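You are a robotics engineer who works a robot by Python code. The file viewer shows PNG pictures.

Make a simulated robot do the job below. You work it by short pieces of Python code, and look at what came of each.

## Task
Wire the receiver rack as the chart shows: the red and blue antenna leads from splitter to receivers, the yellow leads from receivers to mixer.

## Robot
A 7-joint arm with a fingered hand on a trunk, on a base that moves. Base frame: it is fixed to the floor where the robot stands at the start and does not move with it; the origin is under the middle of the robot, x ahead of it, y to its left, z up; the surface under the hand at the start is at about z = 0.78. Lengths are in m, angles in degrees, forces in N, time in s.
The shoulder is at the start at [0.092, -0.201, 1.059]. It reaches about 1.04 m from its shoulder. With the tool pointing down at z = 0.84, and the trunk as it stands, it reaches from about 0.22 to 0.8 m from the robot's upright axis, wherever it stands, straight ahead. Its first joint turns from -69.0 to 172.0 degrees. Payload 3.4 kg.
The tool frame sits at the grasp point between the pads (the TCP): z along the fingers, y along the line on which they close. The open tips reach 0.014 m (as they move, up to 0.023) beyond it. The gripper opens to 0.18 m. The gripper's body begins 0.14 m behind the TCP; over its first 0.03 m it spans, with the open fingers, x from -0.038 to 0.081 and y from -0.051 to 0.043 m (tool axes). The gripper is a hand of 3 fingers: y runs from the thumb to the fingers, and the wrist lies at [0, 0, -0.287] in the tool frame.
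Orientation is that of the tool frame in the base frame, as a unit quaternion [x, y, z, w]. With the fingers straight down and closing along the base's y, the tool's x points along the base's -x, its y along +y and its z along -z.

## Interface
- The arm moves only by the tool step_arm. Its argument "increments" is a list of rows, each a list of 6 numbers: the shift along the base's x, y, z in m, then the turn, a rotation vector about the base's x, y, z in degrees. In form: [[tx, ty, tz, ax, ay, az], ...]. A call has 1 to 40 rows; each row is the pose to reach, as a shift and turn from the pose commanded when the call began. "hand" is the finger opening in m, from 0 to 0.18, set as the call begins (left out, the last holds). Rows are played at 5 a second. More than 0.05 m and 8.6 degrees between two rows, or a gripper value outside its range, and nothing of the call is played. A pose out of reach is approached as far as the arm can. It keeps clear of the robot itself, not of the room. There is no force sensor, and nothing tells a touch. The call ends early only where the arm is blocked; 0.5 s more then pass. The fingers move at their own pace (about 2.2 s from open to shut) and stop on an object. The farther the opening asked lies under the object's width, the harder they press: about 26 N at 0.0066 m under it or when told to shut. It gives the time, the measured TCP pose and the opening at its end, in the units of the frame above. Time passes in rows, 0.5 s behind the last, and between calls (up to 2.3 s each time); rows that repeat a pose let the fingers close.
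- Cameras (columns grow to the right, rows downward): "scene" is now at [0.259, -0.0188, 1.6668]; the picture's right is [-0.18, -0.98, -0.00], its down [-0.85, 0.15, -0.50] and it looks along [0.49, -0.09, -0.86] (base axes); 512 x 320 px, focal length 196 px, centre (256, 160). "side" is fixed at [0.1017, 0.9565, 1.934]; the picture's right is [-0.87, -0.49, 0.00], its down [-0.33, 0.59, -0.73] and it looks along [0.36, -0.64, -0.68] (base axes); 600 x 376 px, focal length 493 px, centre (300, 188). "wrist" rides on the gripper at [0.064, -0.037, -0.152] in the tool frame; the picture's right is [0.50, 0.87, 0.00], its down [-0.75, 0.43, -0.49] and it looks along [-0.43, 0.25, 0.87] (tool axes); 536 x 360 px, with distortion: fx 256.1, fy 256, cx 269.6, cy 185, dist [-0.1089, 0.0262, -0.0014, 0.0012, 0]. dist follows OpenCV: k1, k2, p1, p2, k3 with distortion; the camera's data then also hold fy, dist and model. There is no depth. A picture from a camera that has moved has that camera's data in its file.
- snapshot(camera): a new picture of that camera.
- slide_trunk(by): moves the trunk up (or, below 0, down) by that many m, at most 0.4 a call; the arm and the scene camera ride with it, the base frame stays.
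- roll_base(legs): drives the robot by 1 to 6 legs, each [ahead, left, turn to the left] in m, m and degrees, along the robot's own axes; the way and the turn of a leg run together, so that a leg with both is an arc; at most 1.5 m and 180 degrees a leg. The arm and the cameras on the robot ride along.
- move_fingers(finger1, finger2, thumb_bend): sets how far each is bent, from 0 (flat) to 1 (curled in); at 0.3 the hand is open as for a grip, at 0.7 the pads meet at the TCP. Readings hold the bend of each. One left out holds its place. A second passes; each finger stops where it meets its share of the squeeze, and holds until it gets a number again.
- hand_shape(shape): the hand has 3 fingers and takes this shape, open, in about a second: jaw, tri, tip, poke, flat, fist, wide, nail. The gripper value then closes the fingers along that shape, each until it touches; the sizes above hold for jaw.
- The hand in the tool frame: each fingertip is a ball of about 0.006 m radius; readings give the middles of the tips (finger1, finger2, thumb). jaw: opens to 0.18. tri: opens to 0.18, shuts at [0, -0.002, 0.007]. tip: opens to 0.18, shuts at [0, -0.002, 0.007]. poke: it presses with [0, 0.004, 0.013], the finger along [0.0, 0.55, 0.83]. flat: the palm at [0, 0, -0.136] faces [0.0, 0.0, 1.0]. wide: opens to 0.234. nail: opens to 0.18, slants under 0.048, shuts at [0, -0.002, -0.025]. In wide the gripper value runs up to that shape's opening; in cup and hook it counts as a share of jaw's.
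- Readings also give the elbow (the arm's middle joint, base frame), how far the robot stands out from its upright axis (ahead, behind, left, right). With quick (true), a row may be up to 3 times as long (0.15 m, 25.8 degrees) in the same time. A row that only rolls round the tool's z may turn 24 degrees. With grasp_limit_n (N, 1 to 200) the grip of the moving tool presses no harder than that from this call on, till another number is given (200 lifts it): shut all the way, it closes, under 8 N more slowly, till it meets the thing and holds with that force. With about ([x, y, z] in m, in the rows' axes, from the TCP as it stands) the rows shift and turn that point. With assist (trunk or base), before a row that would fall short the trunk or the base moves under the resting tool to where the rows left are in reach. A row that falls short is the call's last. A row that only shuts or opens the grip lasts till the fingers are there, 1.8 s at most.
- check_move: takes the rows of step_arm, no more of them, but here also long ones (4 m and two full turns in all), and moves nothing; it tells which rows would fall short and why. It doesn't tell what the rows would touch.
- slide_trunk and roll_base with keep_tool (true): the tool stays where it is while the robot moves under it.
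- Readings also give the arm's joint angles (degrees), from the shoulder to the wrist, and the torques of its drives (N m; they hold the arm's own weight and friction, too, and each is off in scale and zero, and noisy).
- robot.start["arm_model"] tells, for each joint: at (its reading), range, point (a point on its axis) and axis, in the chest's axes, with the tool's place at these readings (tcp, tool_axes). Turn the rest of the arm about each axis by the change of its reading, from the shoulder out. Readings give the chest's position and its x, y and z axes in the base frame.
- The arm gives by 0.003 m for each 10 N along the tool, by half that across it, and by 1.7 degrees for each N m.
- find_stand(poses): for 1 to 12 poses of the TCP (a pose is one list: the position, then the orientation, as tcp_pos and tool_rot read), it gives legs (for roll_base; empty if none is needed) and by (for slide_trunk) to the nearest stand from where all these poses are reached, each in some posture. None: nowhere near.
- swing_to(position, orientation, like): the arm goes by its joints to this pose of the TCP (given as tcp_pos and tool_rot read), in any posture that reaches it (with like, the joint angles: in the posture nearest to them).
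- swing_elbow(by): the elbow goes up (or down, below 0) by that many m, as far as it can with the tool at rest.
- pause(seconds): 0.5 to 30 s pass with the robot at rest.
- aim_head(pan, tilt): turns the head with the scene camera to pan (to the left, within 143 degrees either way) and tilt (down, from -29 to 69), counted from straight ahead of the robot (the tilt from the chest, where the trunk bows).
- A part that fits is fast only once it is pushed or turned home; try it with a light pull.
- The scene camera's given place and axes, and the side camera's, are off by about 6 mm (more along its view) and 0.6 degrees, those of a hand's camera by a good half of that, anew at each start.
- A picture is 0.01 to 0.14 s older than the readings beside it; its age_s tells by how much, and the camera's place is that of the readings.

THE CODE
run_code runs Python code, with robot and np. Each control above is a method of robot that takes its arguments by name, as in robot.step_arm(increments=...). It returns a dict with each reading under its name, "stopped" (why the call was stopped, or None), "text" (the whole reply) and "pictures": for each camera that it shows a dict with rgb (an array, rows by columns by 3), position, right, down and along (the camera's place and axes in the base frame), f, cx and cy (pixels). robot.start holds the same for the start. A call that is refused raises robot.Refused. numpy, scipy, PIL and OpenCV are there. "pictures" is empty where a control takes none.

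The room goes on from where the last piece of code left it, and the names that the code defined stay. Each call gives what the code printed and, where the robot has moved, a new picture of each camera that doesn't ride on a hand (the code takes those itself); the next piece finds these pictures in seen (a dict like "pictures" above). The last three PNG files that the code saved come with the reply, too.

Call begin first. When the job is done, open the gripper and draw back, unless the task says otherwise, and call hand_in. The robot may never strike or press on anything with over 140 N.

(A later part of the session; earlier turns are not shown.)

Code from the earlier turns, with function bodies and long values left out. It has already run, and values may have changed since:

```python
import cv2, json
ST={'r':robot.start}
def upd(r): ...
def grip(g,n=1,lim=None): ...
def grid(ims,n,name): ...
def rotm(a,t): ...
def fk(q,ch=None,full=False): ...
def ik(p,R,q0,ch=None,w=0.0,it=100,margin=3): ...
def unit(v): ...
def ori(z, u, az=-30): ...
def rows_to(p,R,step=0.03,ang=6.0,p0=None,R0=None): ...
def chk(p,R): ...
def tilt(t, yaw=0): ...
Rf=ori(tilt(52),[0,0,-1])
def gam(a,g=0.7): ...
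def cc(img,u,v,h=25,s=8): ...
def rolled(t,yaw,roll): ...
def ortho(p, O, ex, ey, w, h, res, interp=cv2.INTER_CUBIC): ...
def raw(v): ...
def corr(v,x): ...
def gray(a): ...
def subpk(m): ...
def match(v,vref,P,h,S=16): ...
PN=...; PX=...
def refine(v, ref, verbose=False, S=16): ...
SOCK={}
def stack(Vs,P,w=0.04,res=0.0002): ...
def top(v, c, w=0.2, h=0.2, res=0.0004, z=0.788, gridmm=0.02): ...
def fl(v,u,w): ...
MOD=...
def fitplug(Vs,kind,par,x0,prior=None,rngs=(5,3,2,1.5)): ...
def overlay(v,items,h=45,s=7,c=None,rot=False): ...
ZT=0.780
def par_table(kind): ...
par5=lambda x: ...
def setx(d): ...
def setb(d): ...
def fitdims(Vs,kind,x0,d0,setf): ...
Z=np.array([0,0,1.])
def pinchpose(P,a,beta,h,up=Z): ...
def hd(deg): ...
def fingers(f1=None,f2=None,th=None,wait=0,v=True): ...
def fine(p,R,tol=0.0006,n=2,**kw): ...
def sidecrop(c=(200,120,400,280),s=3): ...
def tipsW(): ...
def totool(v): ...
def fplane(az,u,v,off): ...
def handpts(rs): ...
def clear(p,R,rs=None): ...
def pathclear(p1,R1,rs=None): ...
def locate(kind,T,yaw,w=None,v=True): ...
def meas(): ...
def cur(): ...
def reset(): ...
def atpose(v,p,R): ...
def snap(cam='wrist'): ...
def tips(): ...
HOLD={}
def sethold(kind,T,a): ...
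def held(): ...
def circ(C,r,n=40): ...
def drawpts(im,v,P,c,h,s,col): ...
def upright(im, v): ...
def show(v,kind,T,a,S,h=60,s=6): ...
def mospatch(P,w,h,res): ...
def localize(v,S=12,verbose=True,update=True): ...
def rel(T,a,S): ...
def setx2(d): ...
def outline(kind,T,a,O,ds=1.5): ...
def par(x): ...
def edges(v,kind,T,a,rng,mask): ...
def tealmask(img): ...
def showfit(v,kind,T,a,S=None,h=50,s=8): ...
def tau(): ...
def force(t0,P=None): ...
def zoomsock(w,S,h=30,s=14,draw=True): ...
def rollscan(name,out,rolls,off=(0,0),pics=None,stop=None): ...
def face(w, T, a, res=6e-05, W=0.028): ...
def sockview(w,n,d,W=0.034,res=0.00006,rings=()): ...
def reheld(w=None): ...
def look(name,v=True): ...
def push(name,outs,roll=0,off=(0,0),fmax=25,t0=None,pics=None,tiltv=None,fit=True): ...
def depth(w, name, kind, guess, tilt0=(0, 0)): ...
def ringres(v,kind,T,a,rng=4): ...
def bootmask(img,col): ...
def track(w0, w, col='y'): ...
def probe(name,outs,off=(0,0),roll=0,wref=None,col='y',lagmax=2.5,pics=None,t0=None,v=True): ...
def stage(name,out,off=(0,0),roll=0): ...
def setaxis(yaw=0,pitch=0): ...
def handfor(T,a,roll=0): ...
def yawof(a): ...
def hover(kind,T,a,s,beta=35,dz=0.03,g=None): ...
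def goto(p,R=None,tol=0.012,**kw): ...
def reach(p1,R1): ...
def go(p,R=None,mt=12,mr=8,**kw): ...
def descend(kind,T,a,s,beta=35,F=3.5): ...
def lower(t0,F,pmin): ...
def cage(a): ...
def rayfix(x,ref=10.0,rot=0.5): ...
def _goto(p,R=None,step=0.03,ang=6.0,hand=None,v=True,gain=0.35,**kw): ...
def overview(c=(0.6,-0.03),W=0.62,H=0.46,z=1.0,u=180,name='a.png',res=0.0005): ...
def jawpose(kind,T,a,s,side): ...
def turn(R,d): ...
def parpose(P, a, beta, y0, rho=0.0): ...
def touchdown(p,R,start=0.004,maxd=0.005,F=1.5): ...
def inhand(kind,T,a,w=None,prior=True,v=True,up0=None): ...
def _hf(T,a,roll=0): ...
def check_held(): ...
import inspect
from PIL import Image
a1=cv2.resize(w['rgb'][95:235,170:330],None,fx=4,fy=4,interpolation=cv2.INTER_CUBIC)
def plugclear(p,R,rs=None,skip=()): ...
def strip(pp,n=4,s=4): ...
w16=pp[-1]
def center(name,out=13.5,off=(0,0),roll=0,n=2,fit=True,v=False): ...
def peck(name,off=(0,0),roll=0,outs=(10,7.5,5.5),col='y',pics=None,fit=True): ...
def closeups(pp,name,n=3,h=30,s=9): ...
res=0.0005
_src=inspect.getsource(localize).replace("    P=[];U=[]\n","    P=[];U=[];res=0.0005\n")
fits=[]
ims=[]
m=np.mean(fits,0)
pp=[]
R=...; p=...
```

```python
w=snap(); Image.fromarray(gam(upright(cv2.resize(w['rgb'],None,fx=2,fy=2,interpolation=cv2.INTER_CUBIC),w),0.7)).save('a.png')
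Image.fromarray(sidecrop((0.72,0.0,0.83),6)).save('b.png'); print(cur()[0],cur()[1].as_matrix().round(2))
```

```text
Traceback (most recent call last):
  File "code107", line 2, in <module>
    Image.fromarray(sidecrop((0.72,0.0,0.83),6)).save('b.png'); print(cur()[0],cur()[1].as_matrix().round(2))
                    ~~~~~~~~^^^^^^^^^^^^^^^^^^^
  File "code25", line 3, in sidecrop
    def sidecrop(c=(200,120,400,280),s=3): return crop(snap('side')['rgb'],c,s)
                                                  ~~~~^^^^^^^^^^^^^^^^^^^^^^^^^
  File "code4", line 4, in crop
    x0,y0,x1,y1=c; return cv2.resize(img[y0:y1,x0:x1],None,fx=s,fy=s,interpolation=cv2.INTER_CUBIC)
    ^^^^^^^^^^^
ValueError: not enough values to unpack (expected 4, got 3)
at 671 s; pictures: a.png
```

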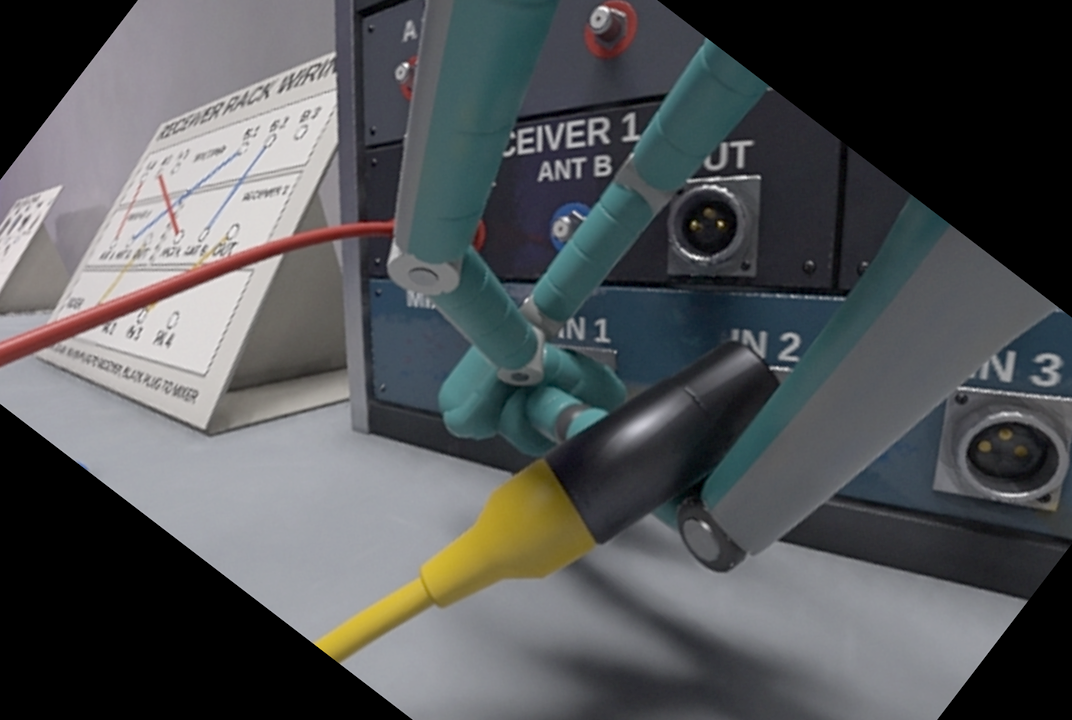

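```python
p,R=cur()
goto(p-PN*0.05-PX*0.0,R,step=0.008,v=False)
p0,R0=handfor(SOCK['IN1']-PN*0.085+PX*0.02,PN,0); p0[2]=0.806
go(p0,R0,step=0.006,ang=4,v=False,mt=4)
w=snap(); a1=gam(upright(cv2.resize(w['rgb'],None,fx=1.5,fy=1.5,interpolation=cv2.INTER_CUBIC),w),0.7); print(clear(*cur()),tips())
grid([a1],1,'a.png')
```

```text
Traceback (most recent call last):
  File "code108", line 4, in <module>
    go(p0,R0,step=0.006,ang=4,v=False,mt=4)
    ~~^^^^^^^^^^^^^^^^^^^^^^^^^^^^^^^^^^^^^
  File "code68", line 11, in go
    if c['table']<min(mt,c0['table'][0]-1) or c['rack']<min(mr,c0['rack'][0]-1) or c['chart']<10: raise Exception('clearance '+str(c))
                                                                                                  ^^^^^^^^^^^^^^^^^^^^^^^^^^^^^^^^^^^^
Exception: clearance {'table': -1.0, 'rack': 62.2, 'chart': 191.0}
at 674 s; pictures: scene, side
```

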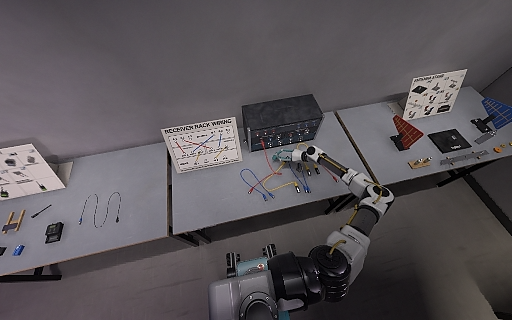

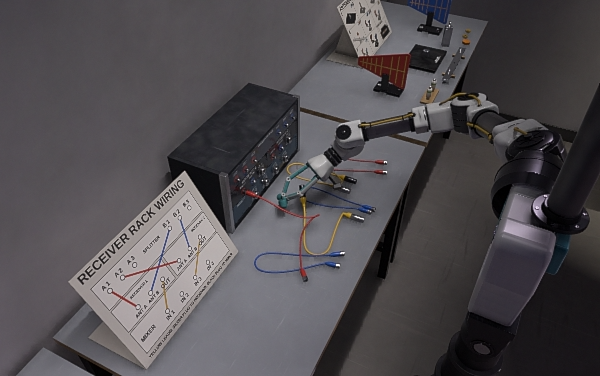

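```python
p0[2]=0.814
go(p0,R0,step=0.006,ang=4,v=False,mt=4)
w=snap(); a1=gam(upright(cv2.resize(w['rgb'],None,fx=1.5,fy=1.5,interpolation=cv2.INTER_CUBIC),w),0.7); print(clear(*cur()),tips(),tipsW())
grid([a1],1,'a.png')
```

```text
{'table': (np.float64(7.6), 1), 'rack': (np.float64(83.4), 13), 'chart': np.float64(202.6)} [[-26.4, -17.6, -7.1], [20.3, -7.3, -2.4], [0.2, -2.8, 1.0]] [[ 0.6942 -0.0336  0.8323]
 [ 0.657  -0.0186  0.8058]
 [ 0.6763 -0.0159  0.8133]]
at 678 s; pictures: scene, side, a.png
```

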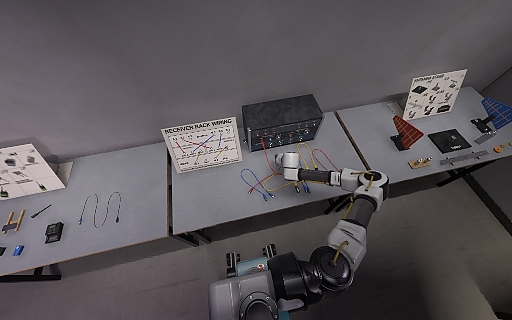

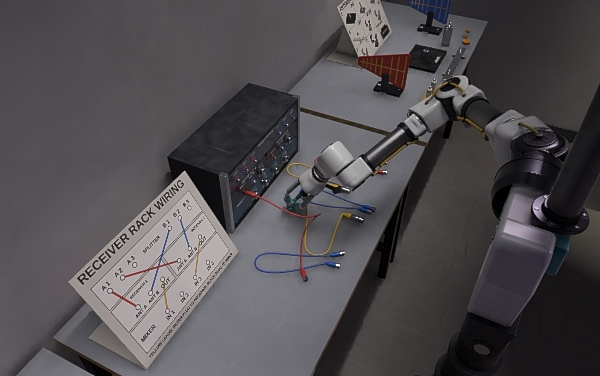

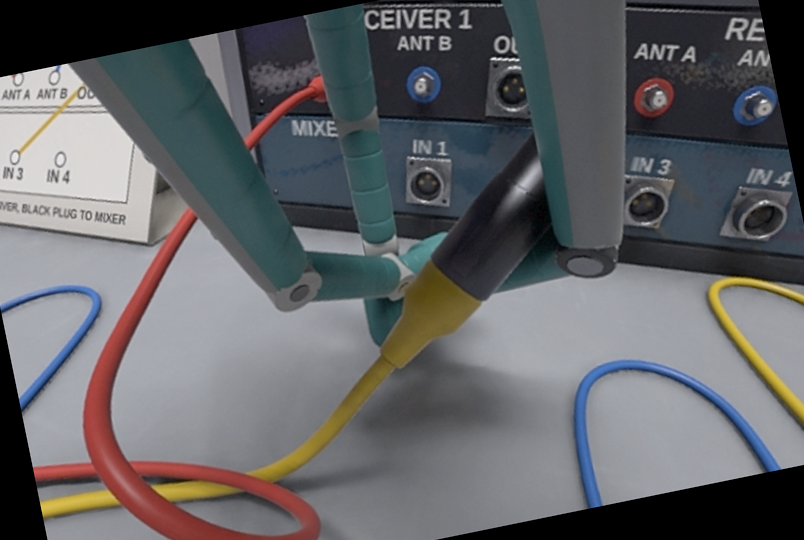

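```python
def view(s=1.2):
    w=snap(); return gam(upright(cv2.resize(w['rgb'],None,fx=s,fy=s,interpolation=cv2.INTER_CUBIC),w),0.7)
fingers(0.68,0.68,None,wait=0.5); ims=[view()]
p,R=cur(); c=clear(p,R)['table'][0]; goto(p-Z*(c-4)/1000,R,step=0.004,v=False); print(clear(*cur()))
for th in (0.62,0.55,0.48):
    fingers(None,None,th,wait=0.5); ims.append(view())
grid(ims,2,'a.png')
```

```text
bend [0.77, 0.68, 0.68] tips mm [[-15.6, -6.1, -0.3], [-9.4, 5.4, 8.4], [0.1, -3.9, 3.1]] gap 0.0013 
{'table': (np.float64(3.9), 1), 'rack': (np.float64(91.8), 13), 'chart': np.float64(206.7)}
bend [0.68, 0.68, 0.63] tips mm [[8.2, 6.3, 7.0], [-9.2, 5.1, 8.2], [0.1, -15.2, 3.2]] gap 0.0085 
bend [0.68, 0.68, 0.55] tips mm [[8.2, 6.3, 7.0], [-8.6, 4.8, 6.9], [-0.3, -40.0, 6.9]] gap 0.0315 
bend [0.68, 0.68, 0.48] tips mm [[8.2, 6.3, 7.0], [-8.6, 4.8, 6.9], [-0.4, -56.3, 7.1]] gap 0.0475
at 686 s; pictures: scene, side, a.png
```

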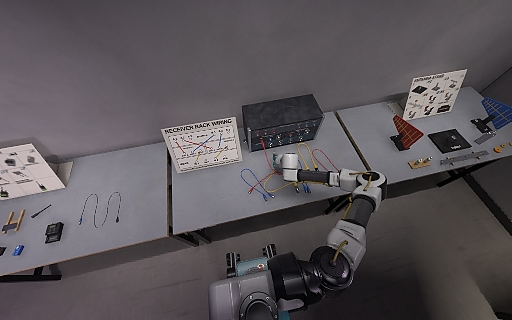

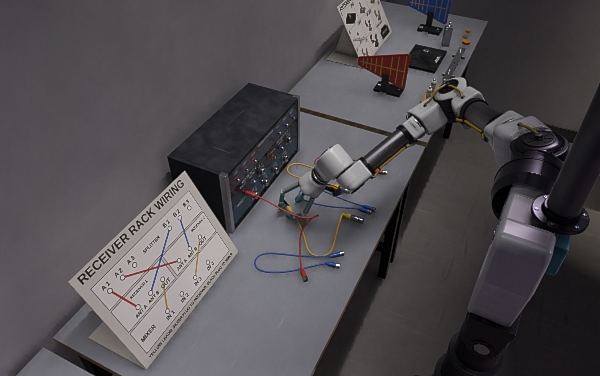

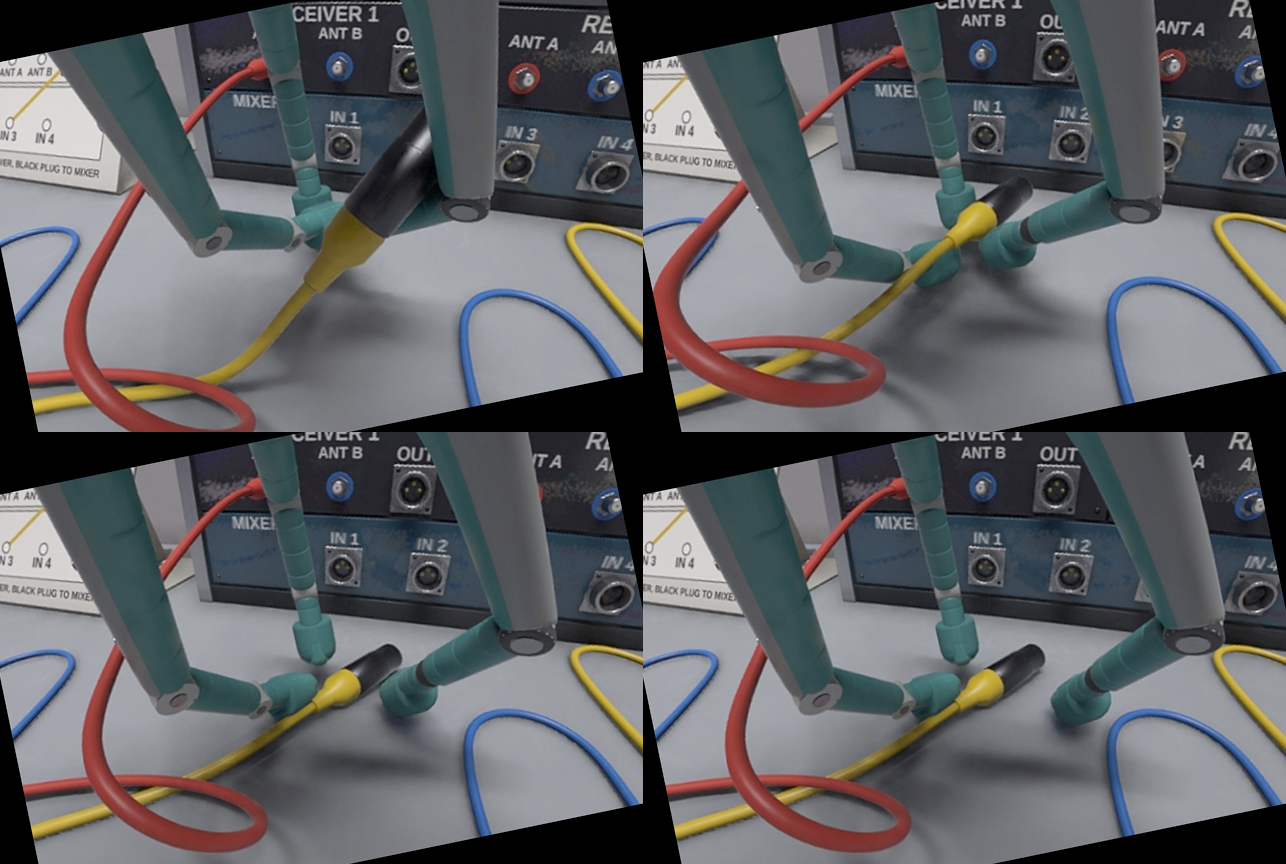

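```python
def mouth(x,name,d=0.0102,W=0.04,r=0.00005,rings=(0.0106,0.013),g=0.6):
    im=gam(ortho(x,SOCK[name]-PN*d,PX,-Z,W,W,r),g).copy(); n=im.shape[0]
    for rr in rings:
        for t in np.radians(np.arange(0,360,6)): cv2.circle(im,(int(n/2+rr/r*np.cos(t)),int(n/2+rr/r*np.sin(t))),1,(0,255,0),-1)
    for t in np.radians(np.arange(0,360,6)): cv2.circle(im,(int(n/2+0.009/r*np.cos(t)),int(n/2+0.009/r*np.sin(t))),1,(255,0,255),-1)
    return im
grid([mouth(w16,'IN1'),mouth(pp[0],'IN1')],2,'a.png')
for x in (w16,pp[0]): print(depth(x,'IN1','xlr',9,(0,0))[2])
p,R=cur(); goto(p+Z*0.05-PN*0.0,R,step=0.01,v=False)
```

```text
depth-fit out 10.4 yaw 4.4 pitch 2.1 e 0.30
depth-fit out 9.9 yaw -0.0 pitch 0.6 e 0.36
at 688 s; pictures: scene, side, a.png
```

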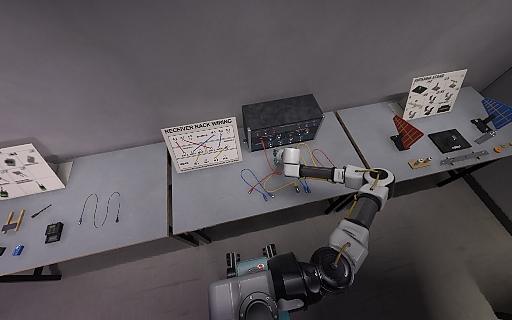

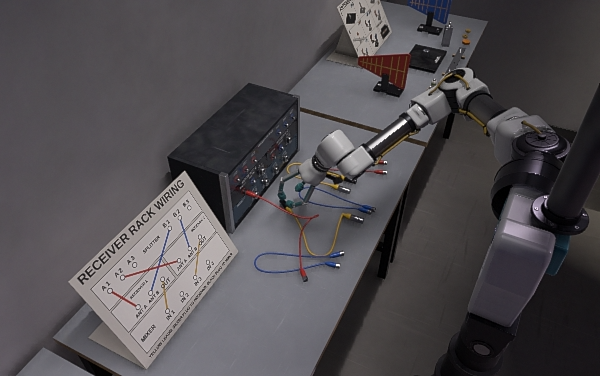

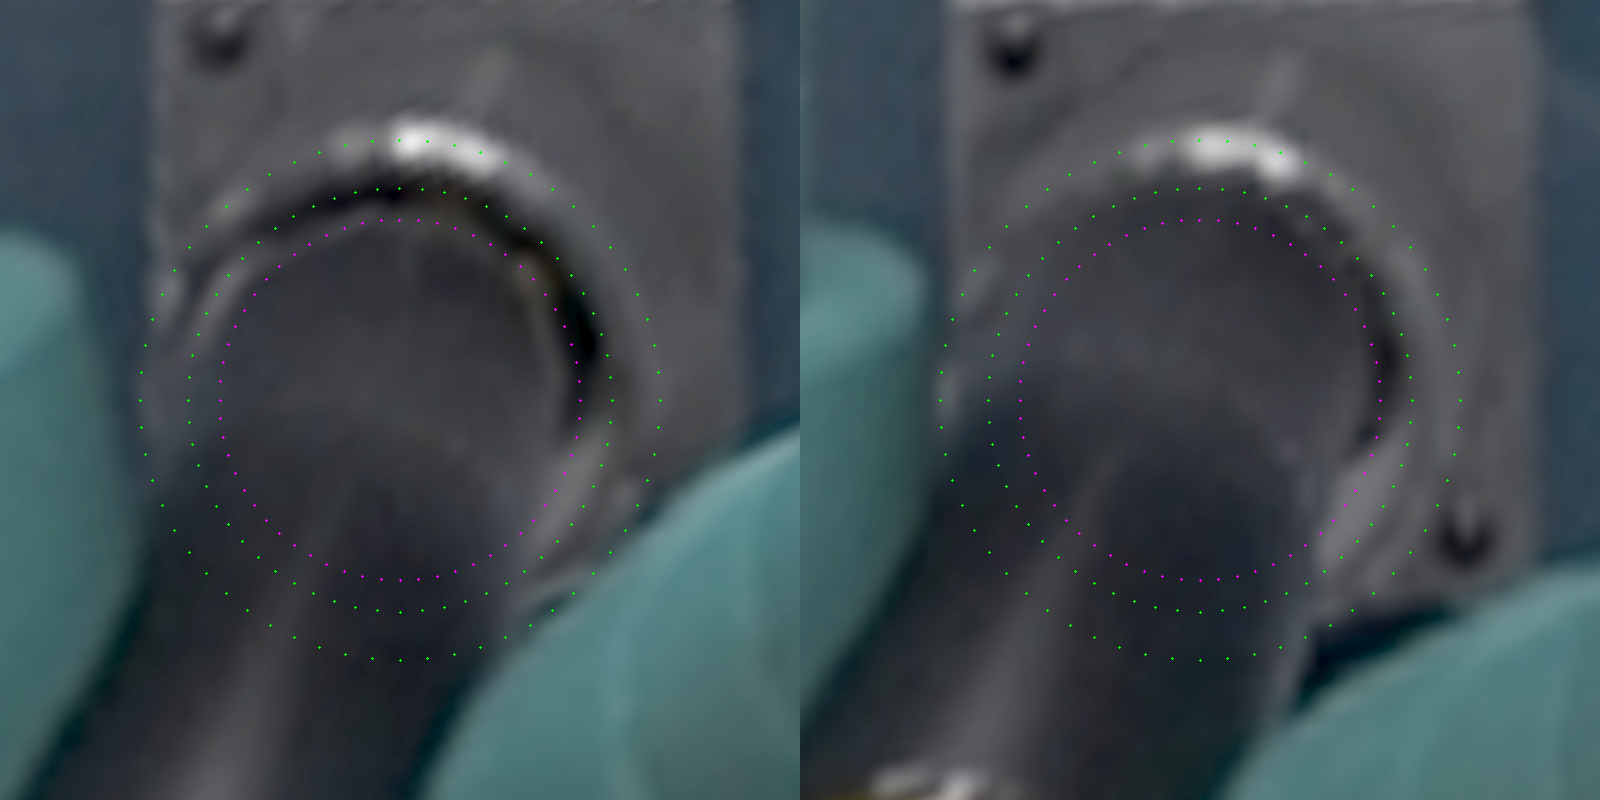

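```python
p,R=cur(); goto(p+Z*0.02,R,step=0.01,v=False)
w=snap(); Image.fromarray(top(w,(0.68,-0.03),0.3,0.24,0.0003)).save('a.png')
```

```text
at 689 s; pictures: scene, side, a.png
```

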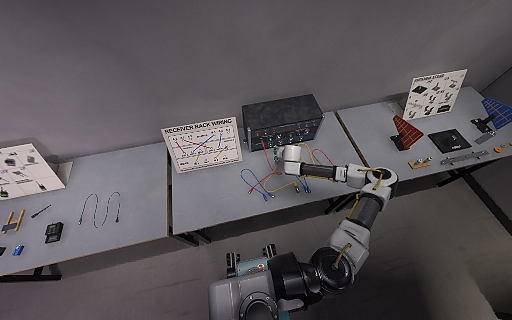

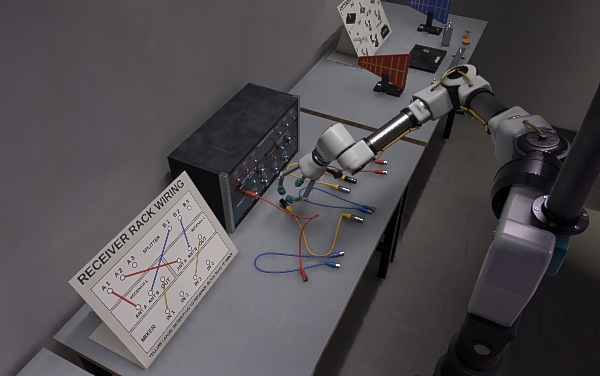

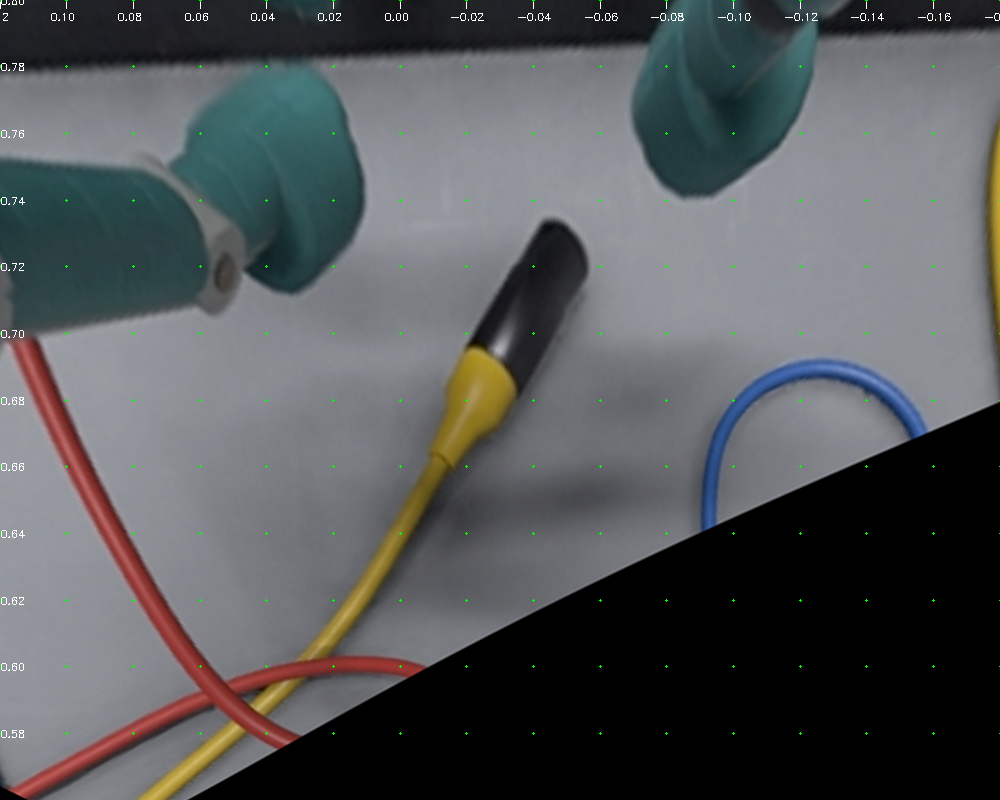

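```python
PP={'xlr':dict(th=0.575,y0=0.0140,s=0.034,dz=0.003),'bnc':dict(th=0.585,y0=0.0125,s=0.026,dz=0.001)}
def pardown(kind,T,yaw,s=None,beta=60,rho=5,hover=0.06):
    c=PP[kind]; s=s or c['s']
    fingers(0.705,0.705,c['th'],wait=1.0)
    a=hd(yaw); T=np.array([T[0],T[1],ZT+MOD[kind]['R']/1000])
    p,R=parpose(T-a*s,a,beta,c['y0']+0.003,rho)
    go(p+Z*hover,R,v=False,step=0.02); go(p+Z*0.03,R,step=0.012,v=False)
    T,a,w=locate(kind,T,yaw)
    p,R=parpose(T-a*s,a,beta,c['y0']+0.002,rho); goto(p+Z*0.018,R,step=0.006,v=False)
    T,a,w=locate(kind,T,yawof(a))
    p,R=parpose(T-a*s+Z*(0.0015 if kind=='bnc' else -0.0005),a,beta,c['y0']+0.002,rho)
    pd=touchdown(p,R); goto(pd+Z*c['dz'],R,gain=0,v=False)
    T,a,w=locate(kind,T,yawof(a)); gaps(T,a,w)
    return T,a,w
def gaps(T,a,w):
    tp=w['tcp']+w['R'].apply(np.array(ST['r']['fingertips'])); rt=unit(np.cross(a,Z))
    g=np.array([[-(x-T)@a,(x-T)@rt,(x-T)[2]] for x in tp])*1000
    print('tips rel. plug (s,right,up):',g.round(1).tolist()); return g
T,a,w=pardown('xlr',(0.722,-0.048),-30)
Image.fromarray(showfit(w,'xlr',T,a,None,70,5)).save('b.png')
```

```text
bend [0.7, 0.7, 0.57] tips mm [[6.1, 3.4, 6.9], [-6.0, 3.6, 6.8], [0.3, -35.7, 7.4]] gap 0.0247 
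xlr tip [ 0.7236 -0.0483  0.7895] yaw -30.3 e 0.25
xlr tip [ 0.7235 -0.0486  0.7895] yaw -30.5 e 0.27
touch at dz 1.0 F -1.9 [False False False] [[6.1, 3.4, 6.9], [-6.0, 3.6, 6.8], [0.3, -35.7, 7.4]]
xlr tip [ 0.7238 -0.0485  0.7895] yaw -30.4 e 0.26
tips rel. plug (s,right,up): [[39.6, -19.5, 2.2], [29.1, -19.1, 8.4], [34.4, 19.7, 1.3]]
at 698 s; pictures: scene, side, b.png
```

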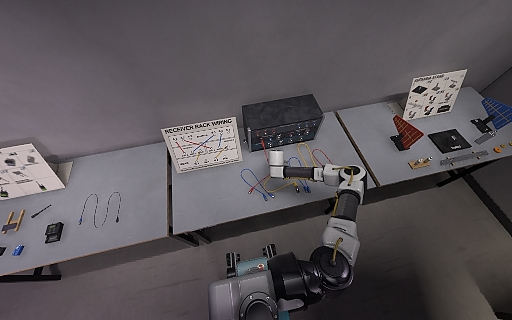

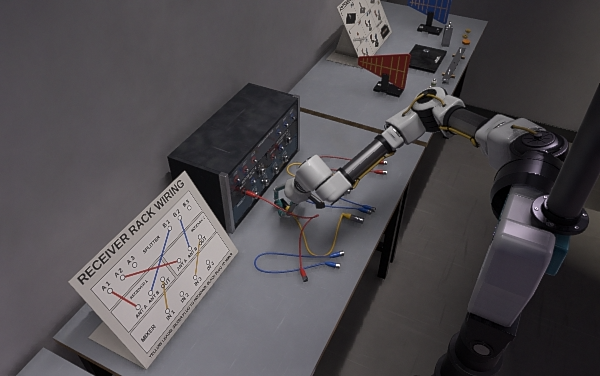

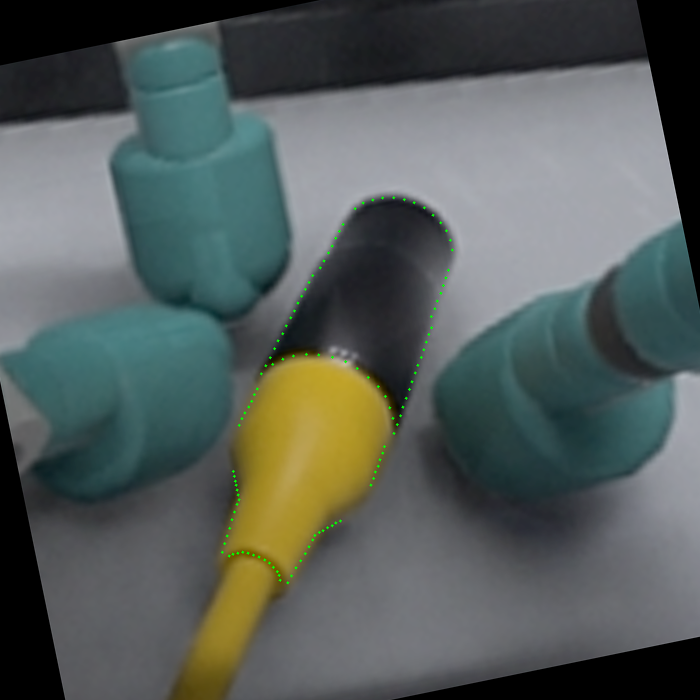

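```python
def parclose(kind,T,a,w,up=-2.0,lim=16):
    g=gaps(T,a,w); rt=unit(np.cross(a,Z)); tt=np.array(ST['r']['fingertips'])*1000
    want=-(MOD[kind]['R']+3.4)-(tt[:2,1].mean()-0.4)
    dl=want-g[:2,1].mean(); dz=-up-(g[:2,2].mean()+g[2,2])/2
    print('shift right %.1f up %.1f'%(dl,dz)); p,R=cur(); goto(p+rt*dl/1000+Z*np.clip(dz,-1.5,3)/1000,R,gain=0.35,v=False)
    T,a,w=locate(kind,T,yawof(a)); gaps(T,a,w)
    grip(0.0,5,lim=lim); print(tips()); HOLD['kind']=kind; HOLD['up0']=up
    T2,a2,w2=locate(kind,T,yawof(a)); print('moved right %.1f'%((T2-a2*0.03-T+a*0.03)@rt*1000)); gaps(T2,a2,w2)
    sethold(kind,T2,a2); HOLD['u']=cur()[1].inv().apply(Z)
    p,R=cur(); goto(p+Z*0.015,R,step=0.005,v=False)
    T3,a3,w3=inhand(kind,*held()); print('hold table',(HOLD['T']*1000).round(1),HOLD['a'].round(3)); sethold(kind,T3,a3); print('hold fit  ',(HOLD['T']*1000).round(1),HOLD['a'].round(3),tips())
    return T3,a3,w3
T,a,w=parclose('xlr',T,a,w)
Image.fromarray(showfit(w,'xlr',T,a,None,60,6)).save('b.png')
```

```text
tips rel. plug (s,right,up): [[39.6, -19.5, 2.2], [29.1, -19.1, 8.4], [34.4, 19.7, 1.3]]
shift right 3.3 up -1.3
xlr tip [ 0.7226 -0.0482  0.7895] yaw -30.4 e 0.20
tips rel. plug (s,right,up): [[38.2, -16.8, 0.9], [27.8, -16.5, 7.1], [33.0, 22.4, 0.0]]
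[[3.3, 2.1, 6.6], [-3.6, 0.7, 8.2], [-0.2, -23.8, 5.6]]
xlr tip [ 0.7226 -0.0474  0.7895] yaw -33.1 e 0.22
moved right -2.2
tips rel. plug (s,right,up): [[36.2, -12.9, 2.5], [29.4, -11.7, 4.4], [32.5, 13.0, 2.8]]
plug tip [ 0.7217 -0.047   0.8047] yaw -32.6 pitch 0.8 | grip s 31.6 lat 0.2 up -2.5 e 0.23
hold table [-26.9 -12.7  25.5] [-0.866 -0.046  0.497]
hold fit   [-26.5 -12.7  24.1] [-0.873 -0.036  0.487] [[3.3, 2.1, 6.6], [-3.6, 0.7, 8.2], [-0.2, -23.8, 5.6]]
at 701 s; pictures: scene, side, b.png
```

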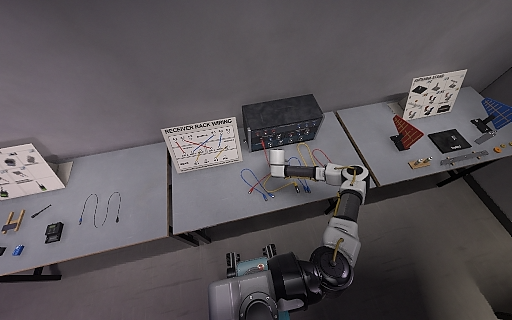

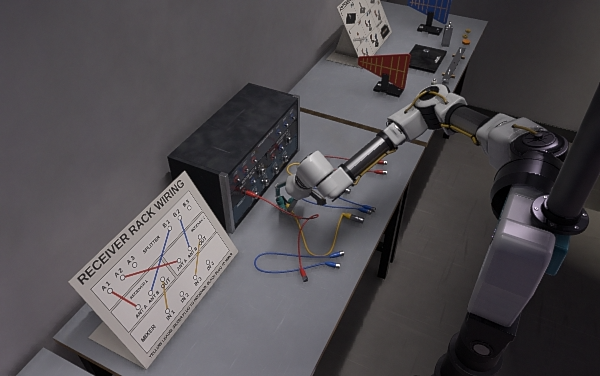

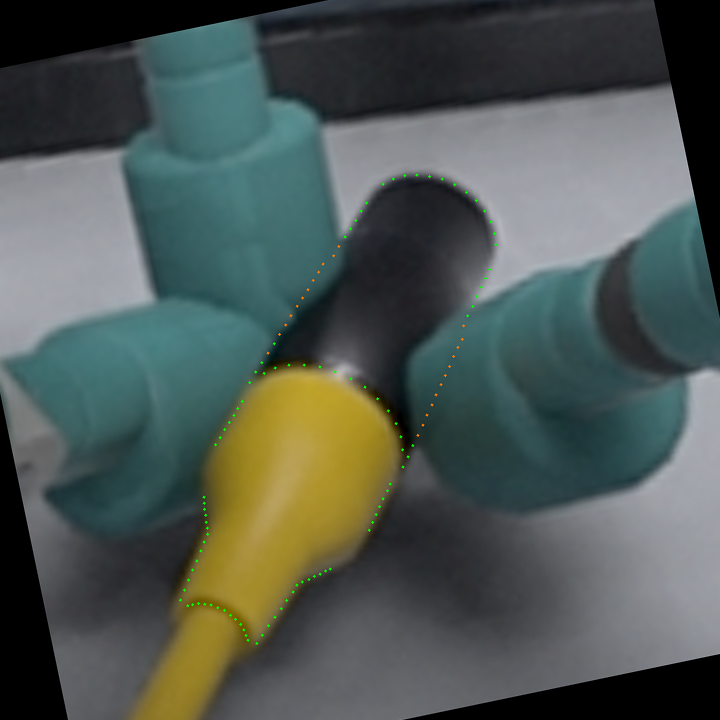

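```python
p,R=handfor(np.array([0.715,-0.012,0.805]),PN,5); go(p,R,step=0.008,ang=4,v=False)
T,a,w=inhand('xlr',*held()); sethold('xlr',T,a); print((HOLD['T']*1000).round(1),HOLD['a'].round(3))
wclean=w
stage('IN1',40,roll=5)
wref=center('IN1',13.5,(0,0),5,fit=False); print('drift',track(wclean,wref))
t0=tau(); pp=[wref]
log=probe('IN1',[11.5,10,8.5],roll=5,wref=wref,pics=pp,t0=t0,lagmax=3)
grid([mouth(x,'IN1',r=0.00008) for x in pp],2,'a.png')
```

```text
plug tip [ 0.7156 -0.0135  0.8051] yaw 1.2 pitch 0.4 | grip s 31.8 lat 0.1 up -2.9 e 0.23
[-26.7 -13.3  24.1] [-0.878 -0.057  0.476]
drift [ 0.4806 -0.4361]
cmd 11.5 F [ 1.7  0.1 -1.6] hand [11.4 -0.6 -0. ] slip [ 0. -0.] plug-out 11.4 
cmd 10.0 F [ 3.3  0.5 -1.1] hand [10.6 -0.2 -0.5] slip [0.5 0.2] plug-out 11.2 
cmd 8.5 F [ 5.4  0.7 -1. ] hand [10.1  0.  -0.2] slip [0.5 0.6] plug-out 10.7
at 710 s; pictures: scene, side, a.png
```

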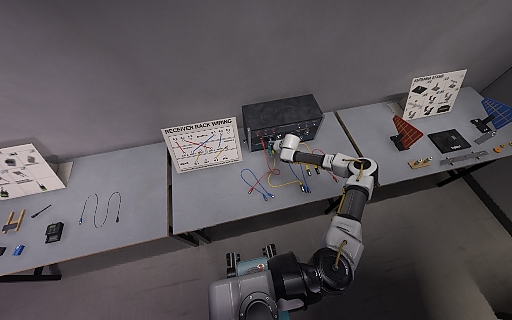

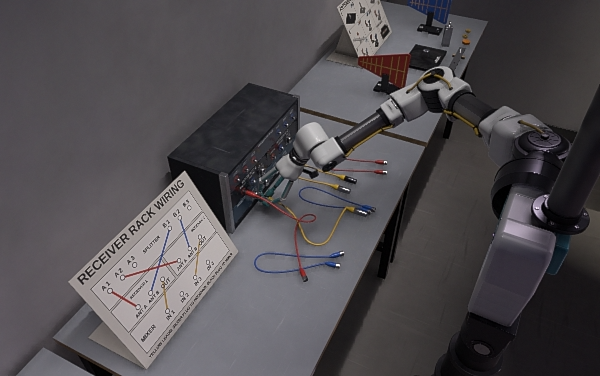

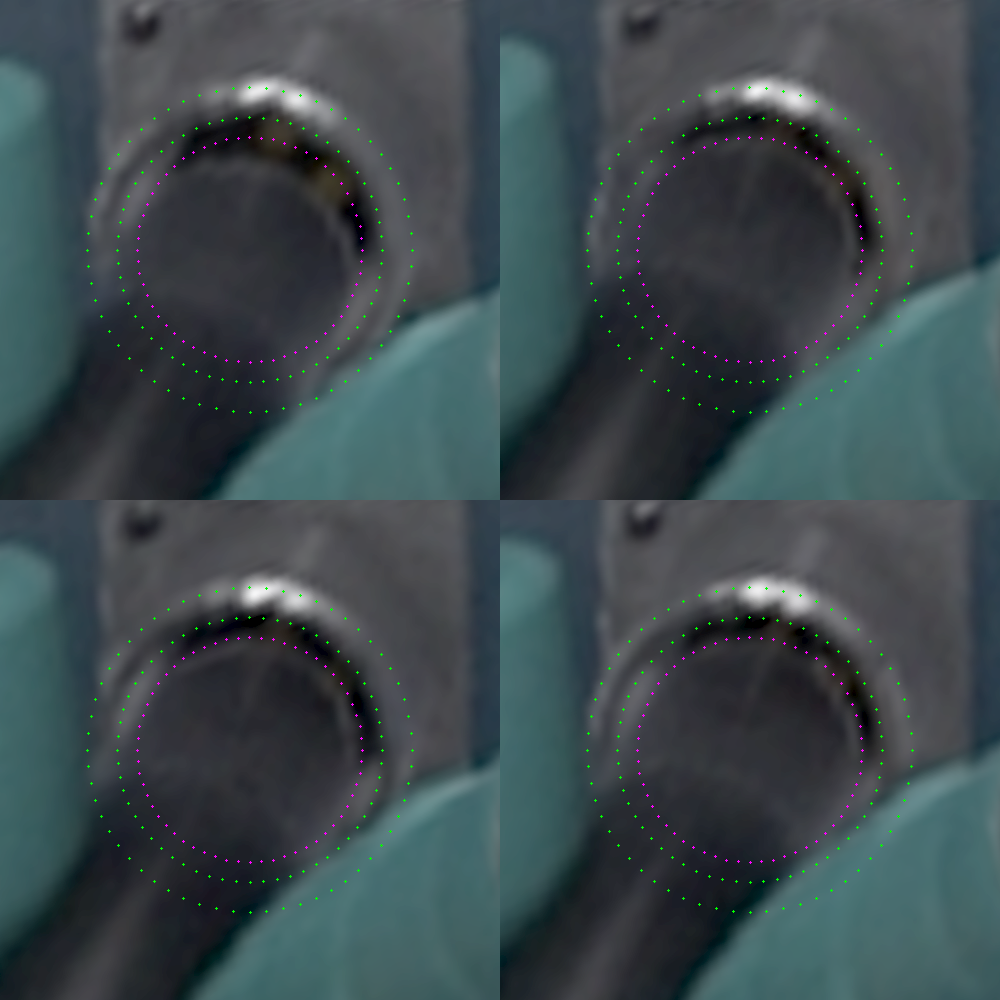

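```python
def peck(name,off=(0,0),roll=0,outs=(10.5,8),col='y',pics=None,o0=13.0):
    wref=center(name,o0,off,roll,fit=False); dr=track(wclean,wref,col)
    if not np.abs(dr).max()<1.8: print('grip drift',dr,tips()); return None
    t0=tau(); S0=SOCK[name]; S=S0+PX*off[0]/1000+Z*off[1]/1000; s=''
    for o in outs:
        p,R=handfor(S-PN*o/1000,PN,roll); r=goto(p,R,step=0.004,v=False,gain=0.0)
        F=force(t0,held()[0]); w=localize(snap(),update=False,verbose=False,S=20)
        d=w['tcp']+w['R'].apply(HOLD['T'])-S0; sl=track(wclean,w,col); out=-d@PN*1000+sl[0]
        s+=' | F %.1f out %.1f (%.1f,%.1f) slip %s'%(F[0],out,d@PX*1000,d[2]*1000,sl.round(1))
    print('roll',roll,'off',off,'drift',dr.round(1),s)
    if pics is not None: pics.append(w)
    return out,wref,t0
def unpeck(name,off,roll,o=13.0):
    p,R=handfor(SOCK[name]+PX*off[0]/1000+Z*off[1]/1000-PN*o/1000,PN,roll); goto(p,R,step=0.004,v=False,gain=0)
unpeck('IN1',(0,0),5); pp=[]
for off in [(0.6,0.8),(1.2,1.6),(1.4,0.3),(-0.2,1.4)]:
    rr=peck('IN1',off,5,pics=pp)
    if rr is None or rr[0]<9.6: break
    unpeck('IN1',off,5)
grid([mouth(x,'IN1',r=0.00008) for x in pp],2,'a.png')
```

```text
roll 5 off (0.6, 0.8) drift [1.  0.1]  | F -0.5 out 11.7 (0.4,0.8) slip [ 1.1 -0.2] | F 4.7 out 11.6 (0.3,0.9) slip [ 1.5 -0.3]
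roll 5 off (1.2, 1.6) drift [ 1.1 -0.2]  | F -1.5 out 11.8 (1.3,1.4) slip [ 1.1 -0. ] | F 4.9 out 11.4 (1.1,1.2) slip [1.3 0.1]
roll 5 off (1.4, 0.3) drift [ 1.2 -0.3]  | F 2.8 out 12.1 (0.9,0.3) slip [1.3 0.1] | F 5.7 out 12.4 (0.9,0.0) slip [2.1 0.3]
roll 5 off (-0.2, 1.4) drift [ 1.6 -0.2]  | F -0.2 out 12.5 (0.2,1.2) slip [ 1.6 -0.2] | F 4.0 out 12.3 (0.3,0.1) slip [ 2.4 -1.1]
at 726 s; pictures: scene, side, a.png
```

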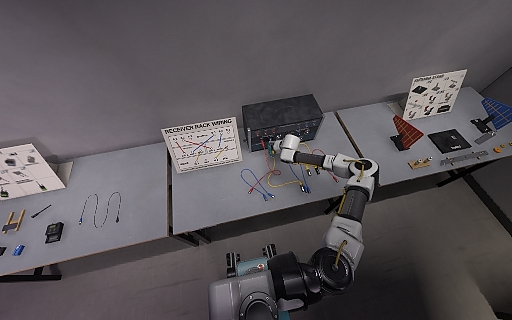

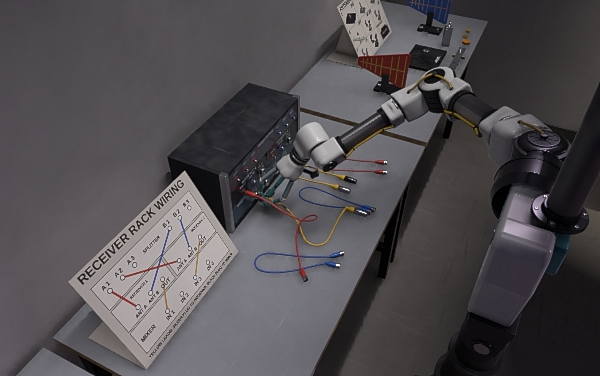

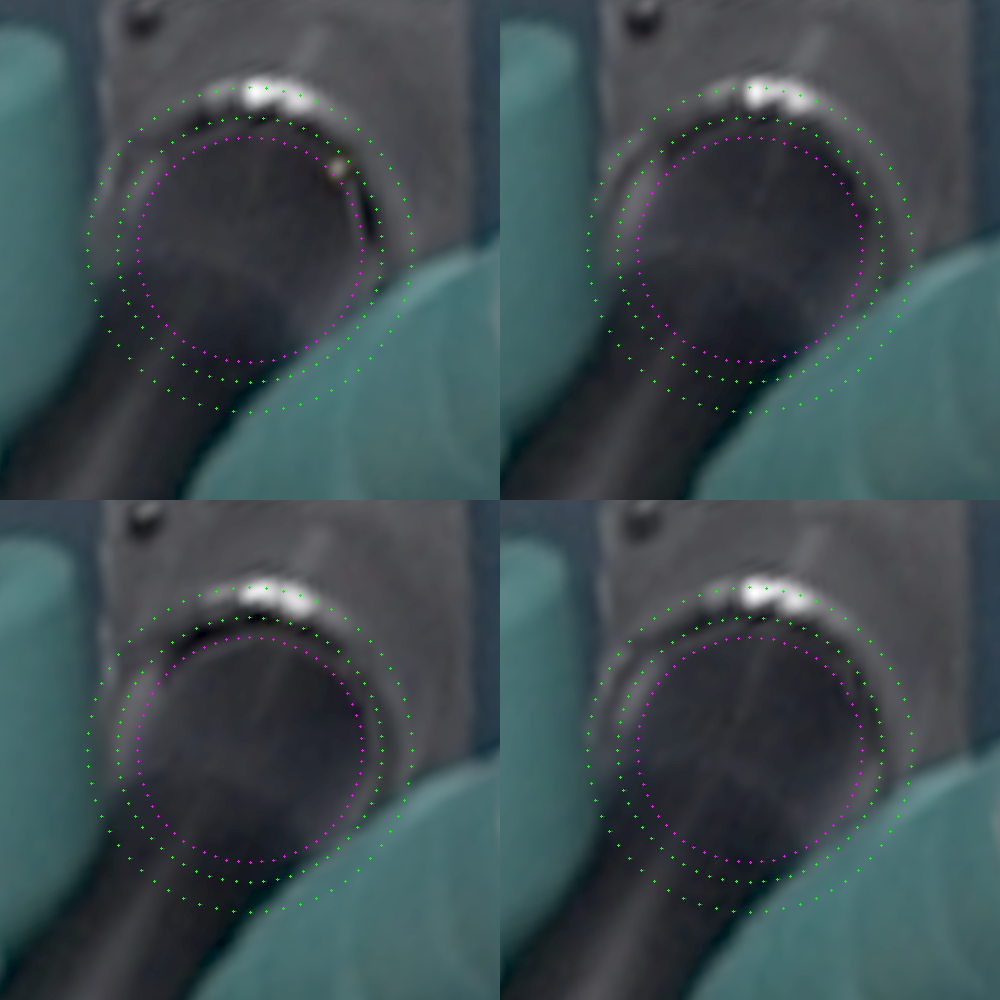

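```python
unpeck('IN1',(0,0),5,o=16)
p,R=handfor(np.array([0.72,-0.003,0.812]),PN,5); go(p,R,step=0.008,ang=4,v=False)
T,a,w=inhand('xlr',*held()); sethold('xlr',T,a); print((HOLD['T']*1000).round(1),HOLD['a'].round(3),tips()); im1=showfit(w,'xlr',T,a,None,60,6)
grip(0.0,5,lim=26)
T,a,w=inhand('xlr',*held()); sethold('xlr',T,a); print((HOLD['T']*1000).round(1),HOLD['a'].round(3),tips()); wclean=w
grid([im1,showfit(w,'xlr',T,a,None,60,6)],2,'a.png')
```

```text
plug tip [ 0.721  -0.0033  0.812 ] yaw 1.4 pitch 3.3 | grip s 32.9 lat -0.7 up -5.2 e 0.25
[-27.7 -13.3  24.6] [-0.905 -0.066  0.42 ] [[3.1, 1.1, 7.2], [-3.9, 0.1, 8.1], [0.3, -23.2, 4.5]]
plug tip [ 0.7212 -0.0037  0.8116] yaw -0.5 pitch 3.0 | grip s 32.8 lat -0.3 up -5.6 e 0.18
[-27.7 -13.9  25. ] [-0.903 -0.099  0.419] [[3.1, 1.1, 7.2], [-4.2, 1.4, 7.4], [-0.3, -22.2, 5.1]]
at 731 s; pictures: scene, side, a.png
```

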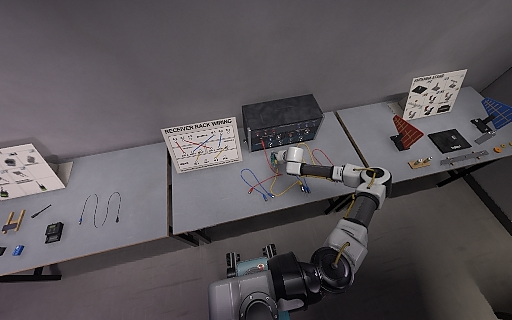

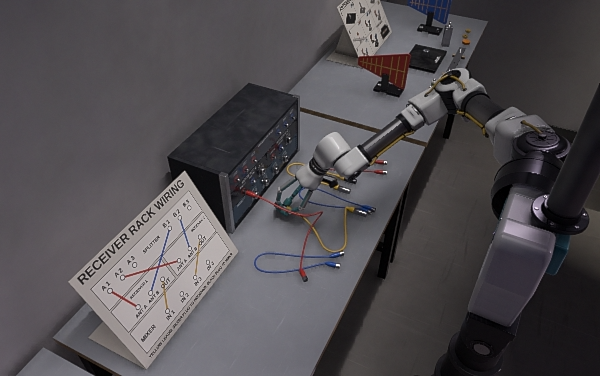

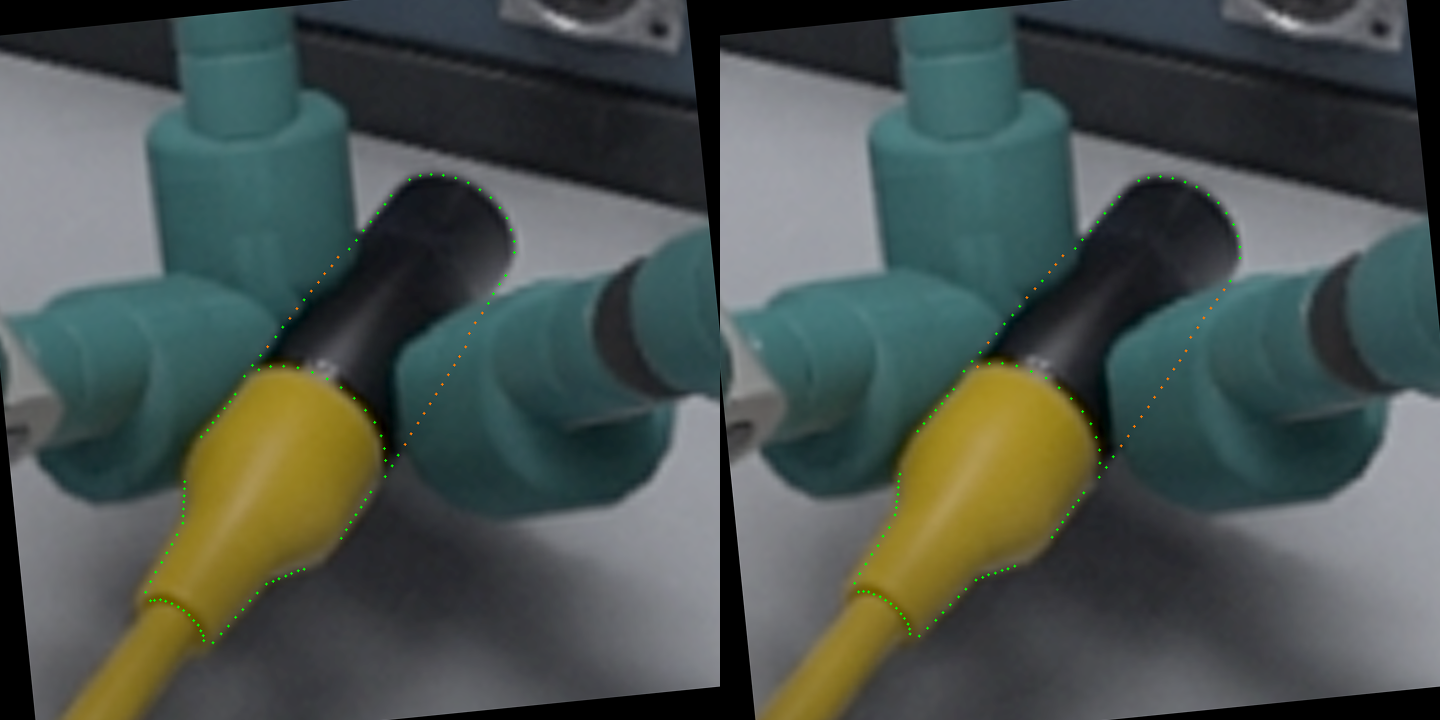

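```python
def putdown(T,yaw,ang=5):
    k=HOLD['kind']; zz=ZT+MOD[k]['R']/1000
    p,R=handfor(np.array([T[0],T[1],zz+0.008]),hd(yaw)); go(p,R,step=0.01,ang=ang,v=False,mt=3)
    p,R=handfor(np.array([T[0],T[1],zz+0.0003]),hd(yaw)); goto(p,R,step=0.003,v=False)
    fingers(0.685,0.685,0.55 if k=='xlr' else 0.565,wait=0.5)
    p,R=cur(); goto(p+Z*0.03,R,step=0.008,v=False)
p,R=handfor(np.array([0.715,-0.003,0.799]),PN,3); goto(p,R,step=0.008,v=False)
putdown((0.665,-0.045),-75)
T,a,w=locate('xlr',(0.665,-0.045),-75)
Image.fromarray(view(1.6)).save('a.png')
```

```text
bend [0.68, 0.68, 0.55] tips mm [[8.8, 4.6, 6.9], [-8.6, 4.8, 6.6], [-0.5, -40.8, 7.2]] gap 0.031 
xlr tip [ 0.6572 -0.0466  0.7895] yaw -83.1 e 0.35
at 740 s; pictures: scene, side, a.png
```

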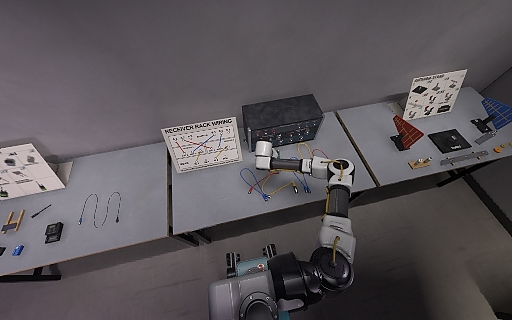

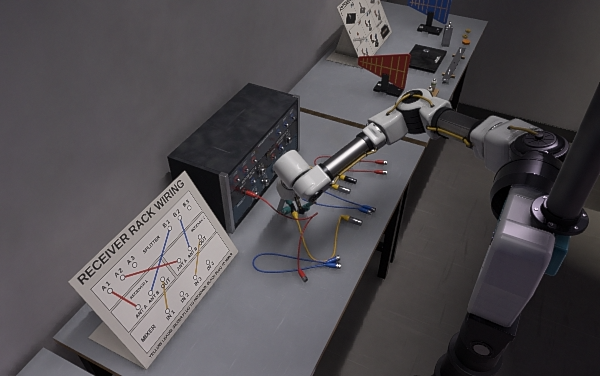

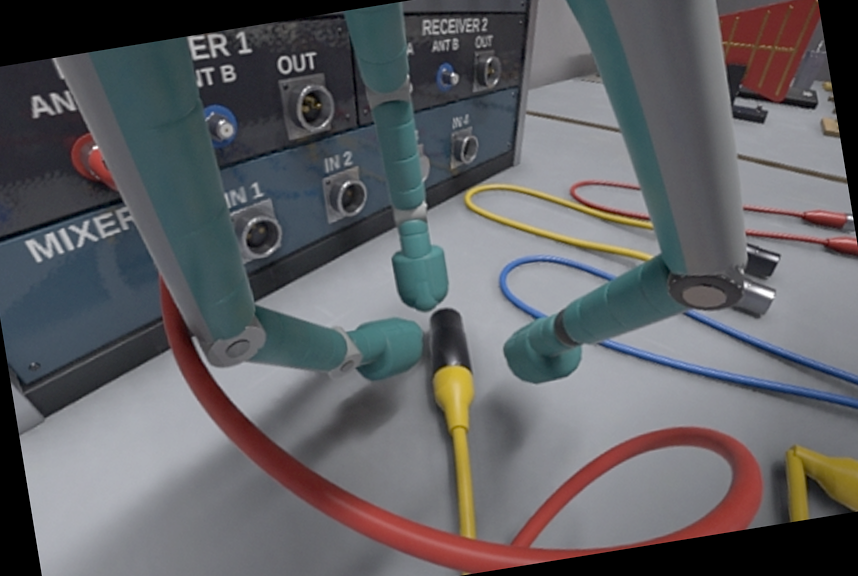

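```python
p,R=cur(); goto(p+Z*0.09+np.array([0,-0.04,0]),R,step=0.015,v=False)
fingers(0.55,0.55,0.55,wait=0.3)
def facepose(T,a,t=48,z=0.822,d=0.0):
    y=yawof(a)+180; R=ori(tilt(t,y),a); p=np.array([T[0],T[1],z])+a*d; return p,R
pf,Rf=facepose(T,a); print(clear(pf,Rf),ik(pf,Rf,ST['r']['joint angles']),ST['r']['joint angles'])
p,R=cur()
Rv0=ori([0,0,-1],hd(160)); Rv1=ori([0,0,-1],hd(220)); Rv2=ori(tilt(80,97),a)
for pp_,RR_ in [(p+[-0.02,-0.02,0.02],Rv0),(p+[-0.02,-0.02,0.02],Rv1),(pf+Z*0.1,Rv2),(pf+Z*0.04,Rf),(pf,Rf)]:
    go(pp_,RR_,v=False,step=0.02)
w=snap(); T,a,w=locate('xlr',T,yawof(a),w)
grid([face(w,T,a),cv2.resize(view(1.2),(700,467))[:,:467]],2,'a.png')
```

```text
Traceback (most recent call last):
  File "code119", line 2, in <module>
    fingers(0.55,0.55,0.55,wait=0.3)
    ~~~~~~~^^^^^^^^^^^^^^^^^^^^^^^^^
  File "code23", line 17, in fingers
    if wait: r=upd(robot.pause(seconds=wait))
                   ~~~~~~~~~~~^^^^^^^^^^^^^^
Refused: 0.3 is not a number from 0.5 to 30
at 742 s; pictures: scene, side
```

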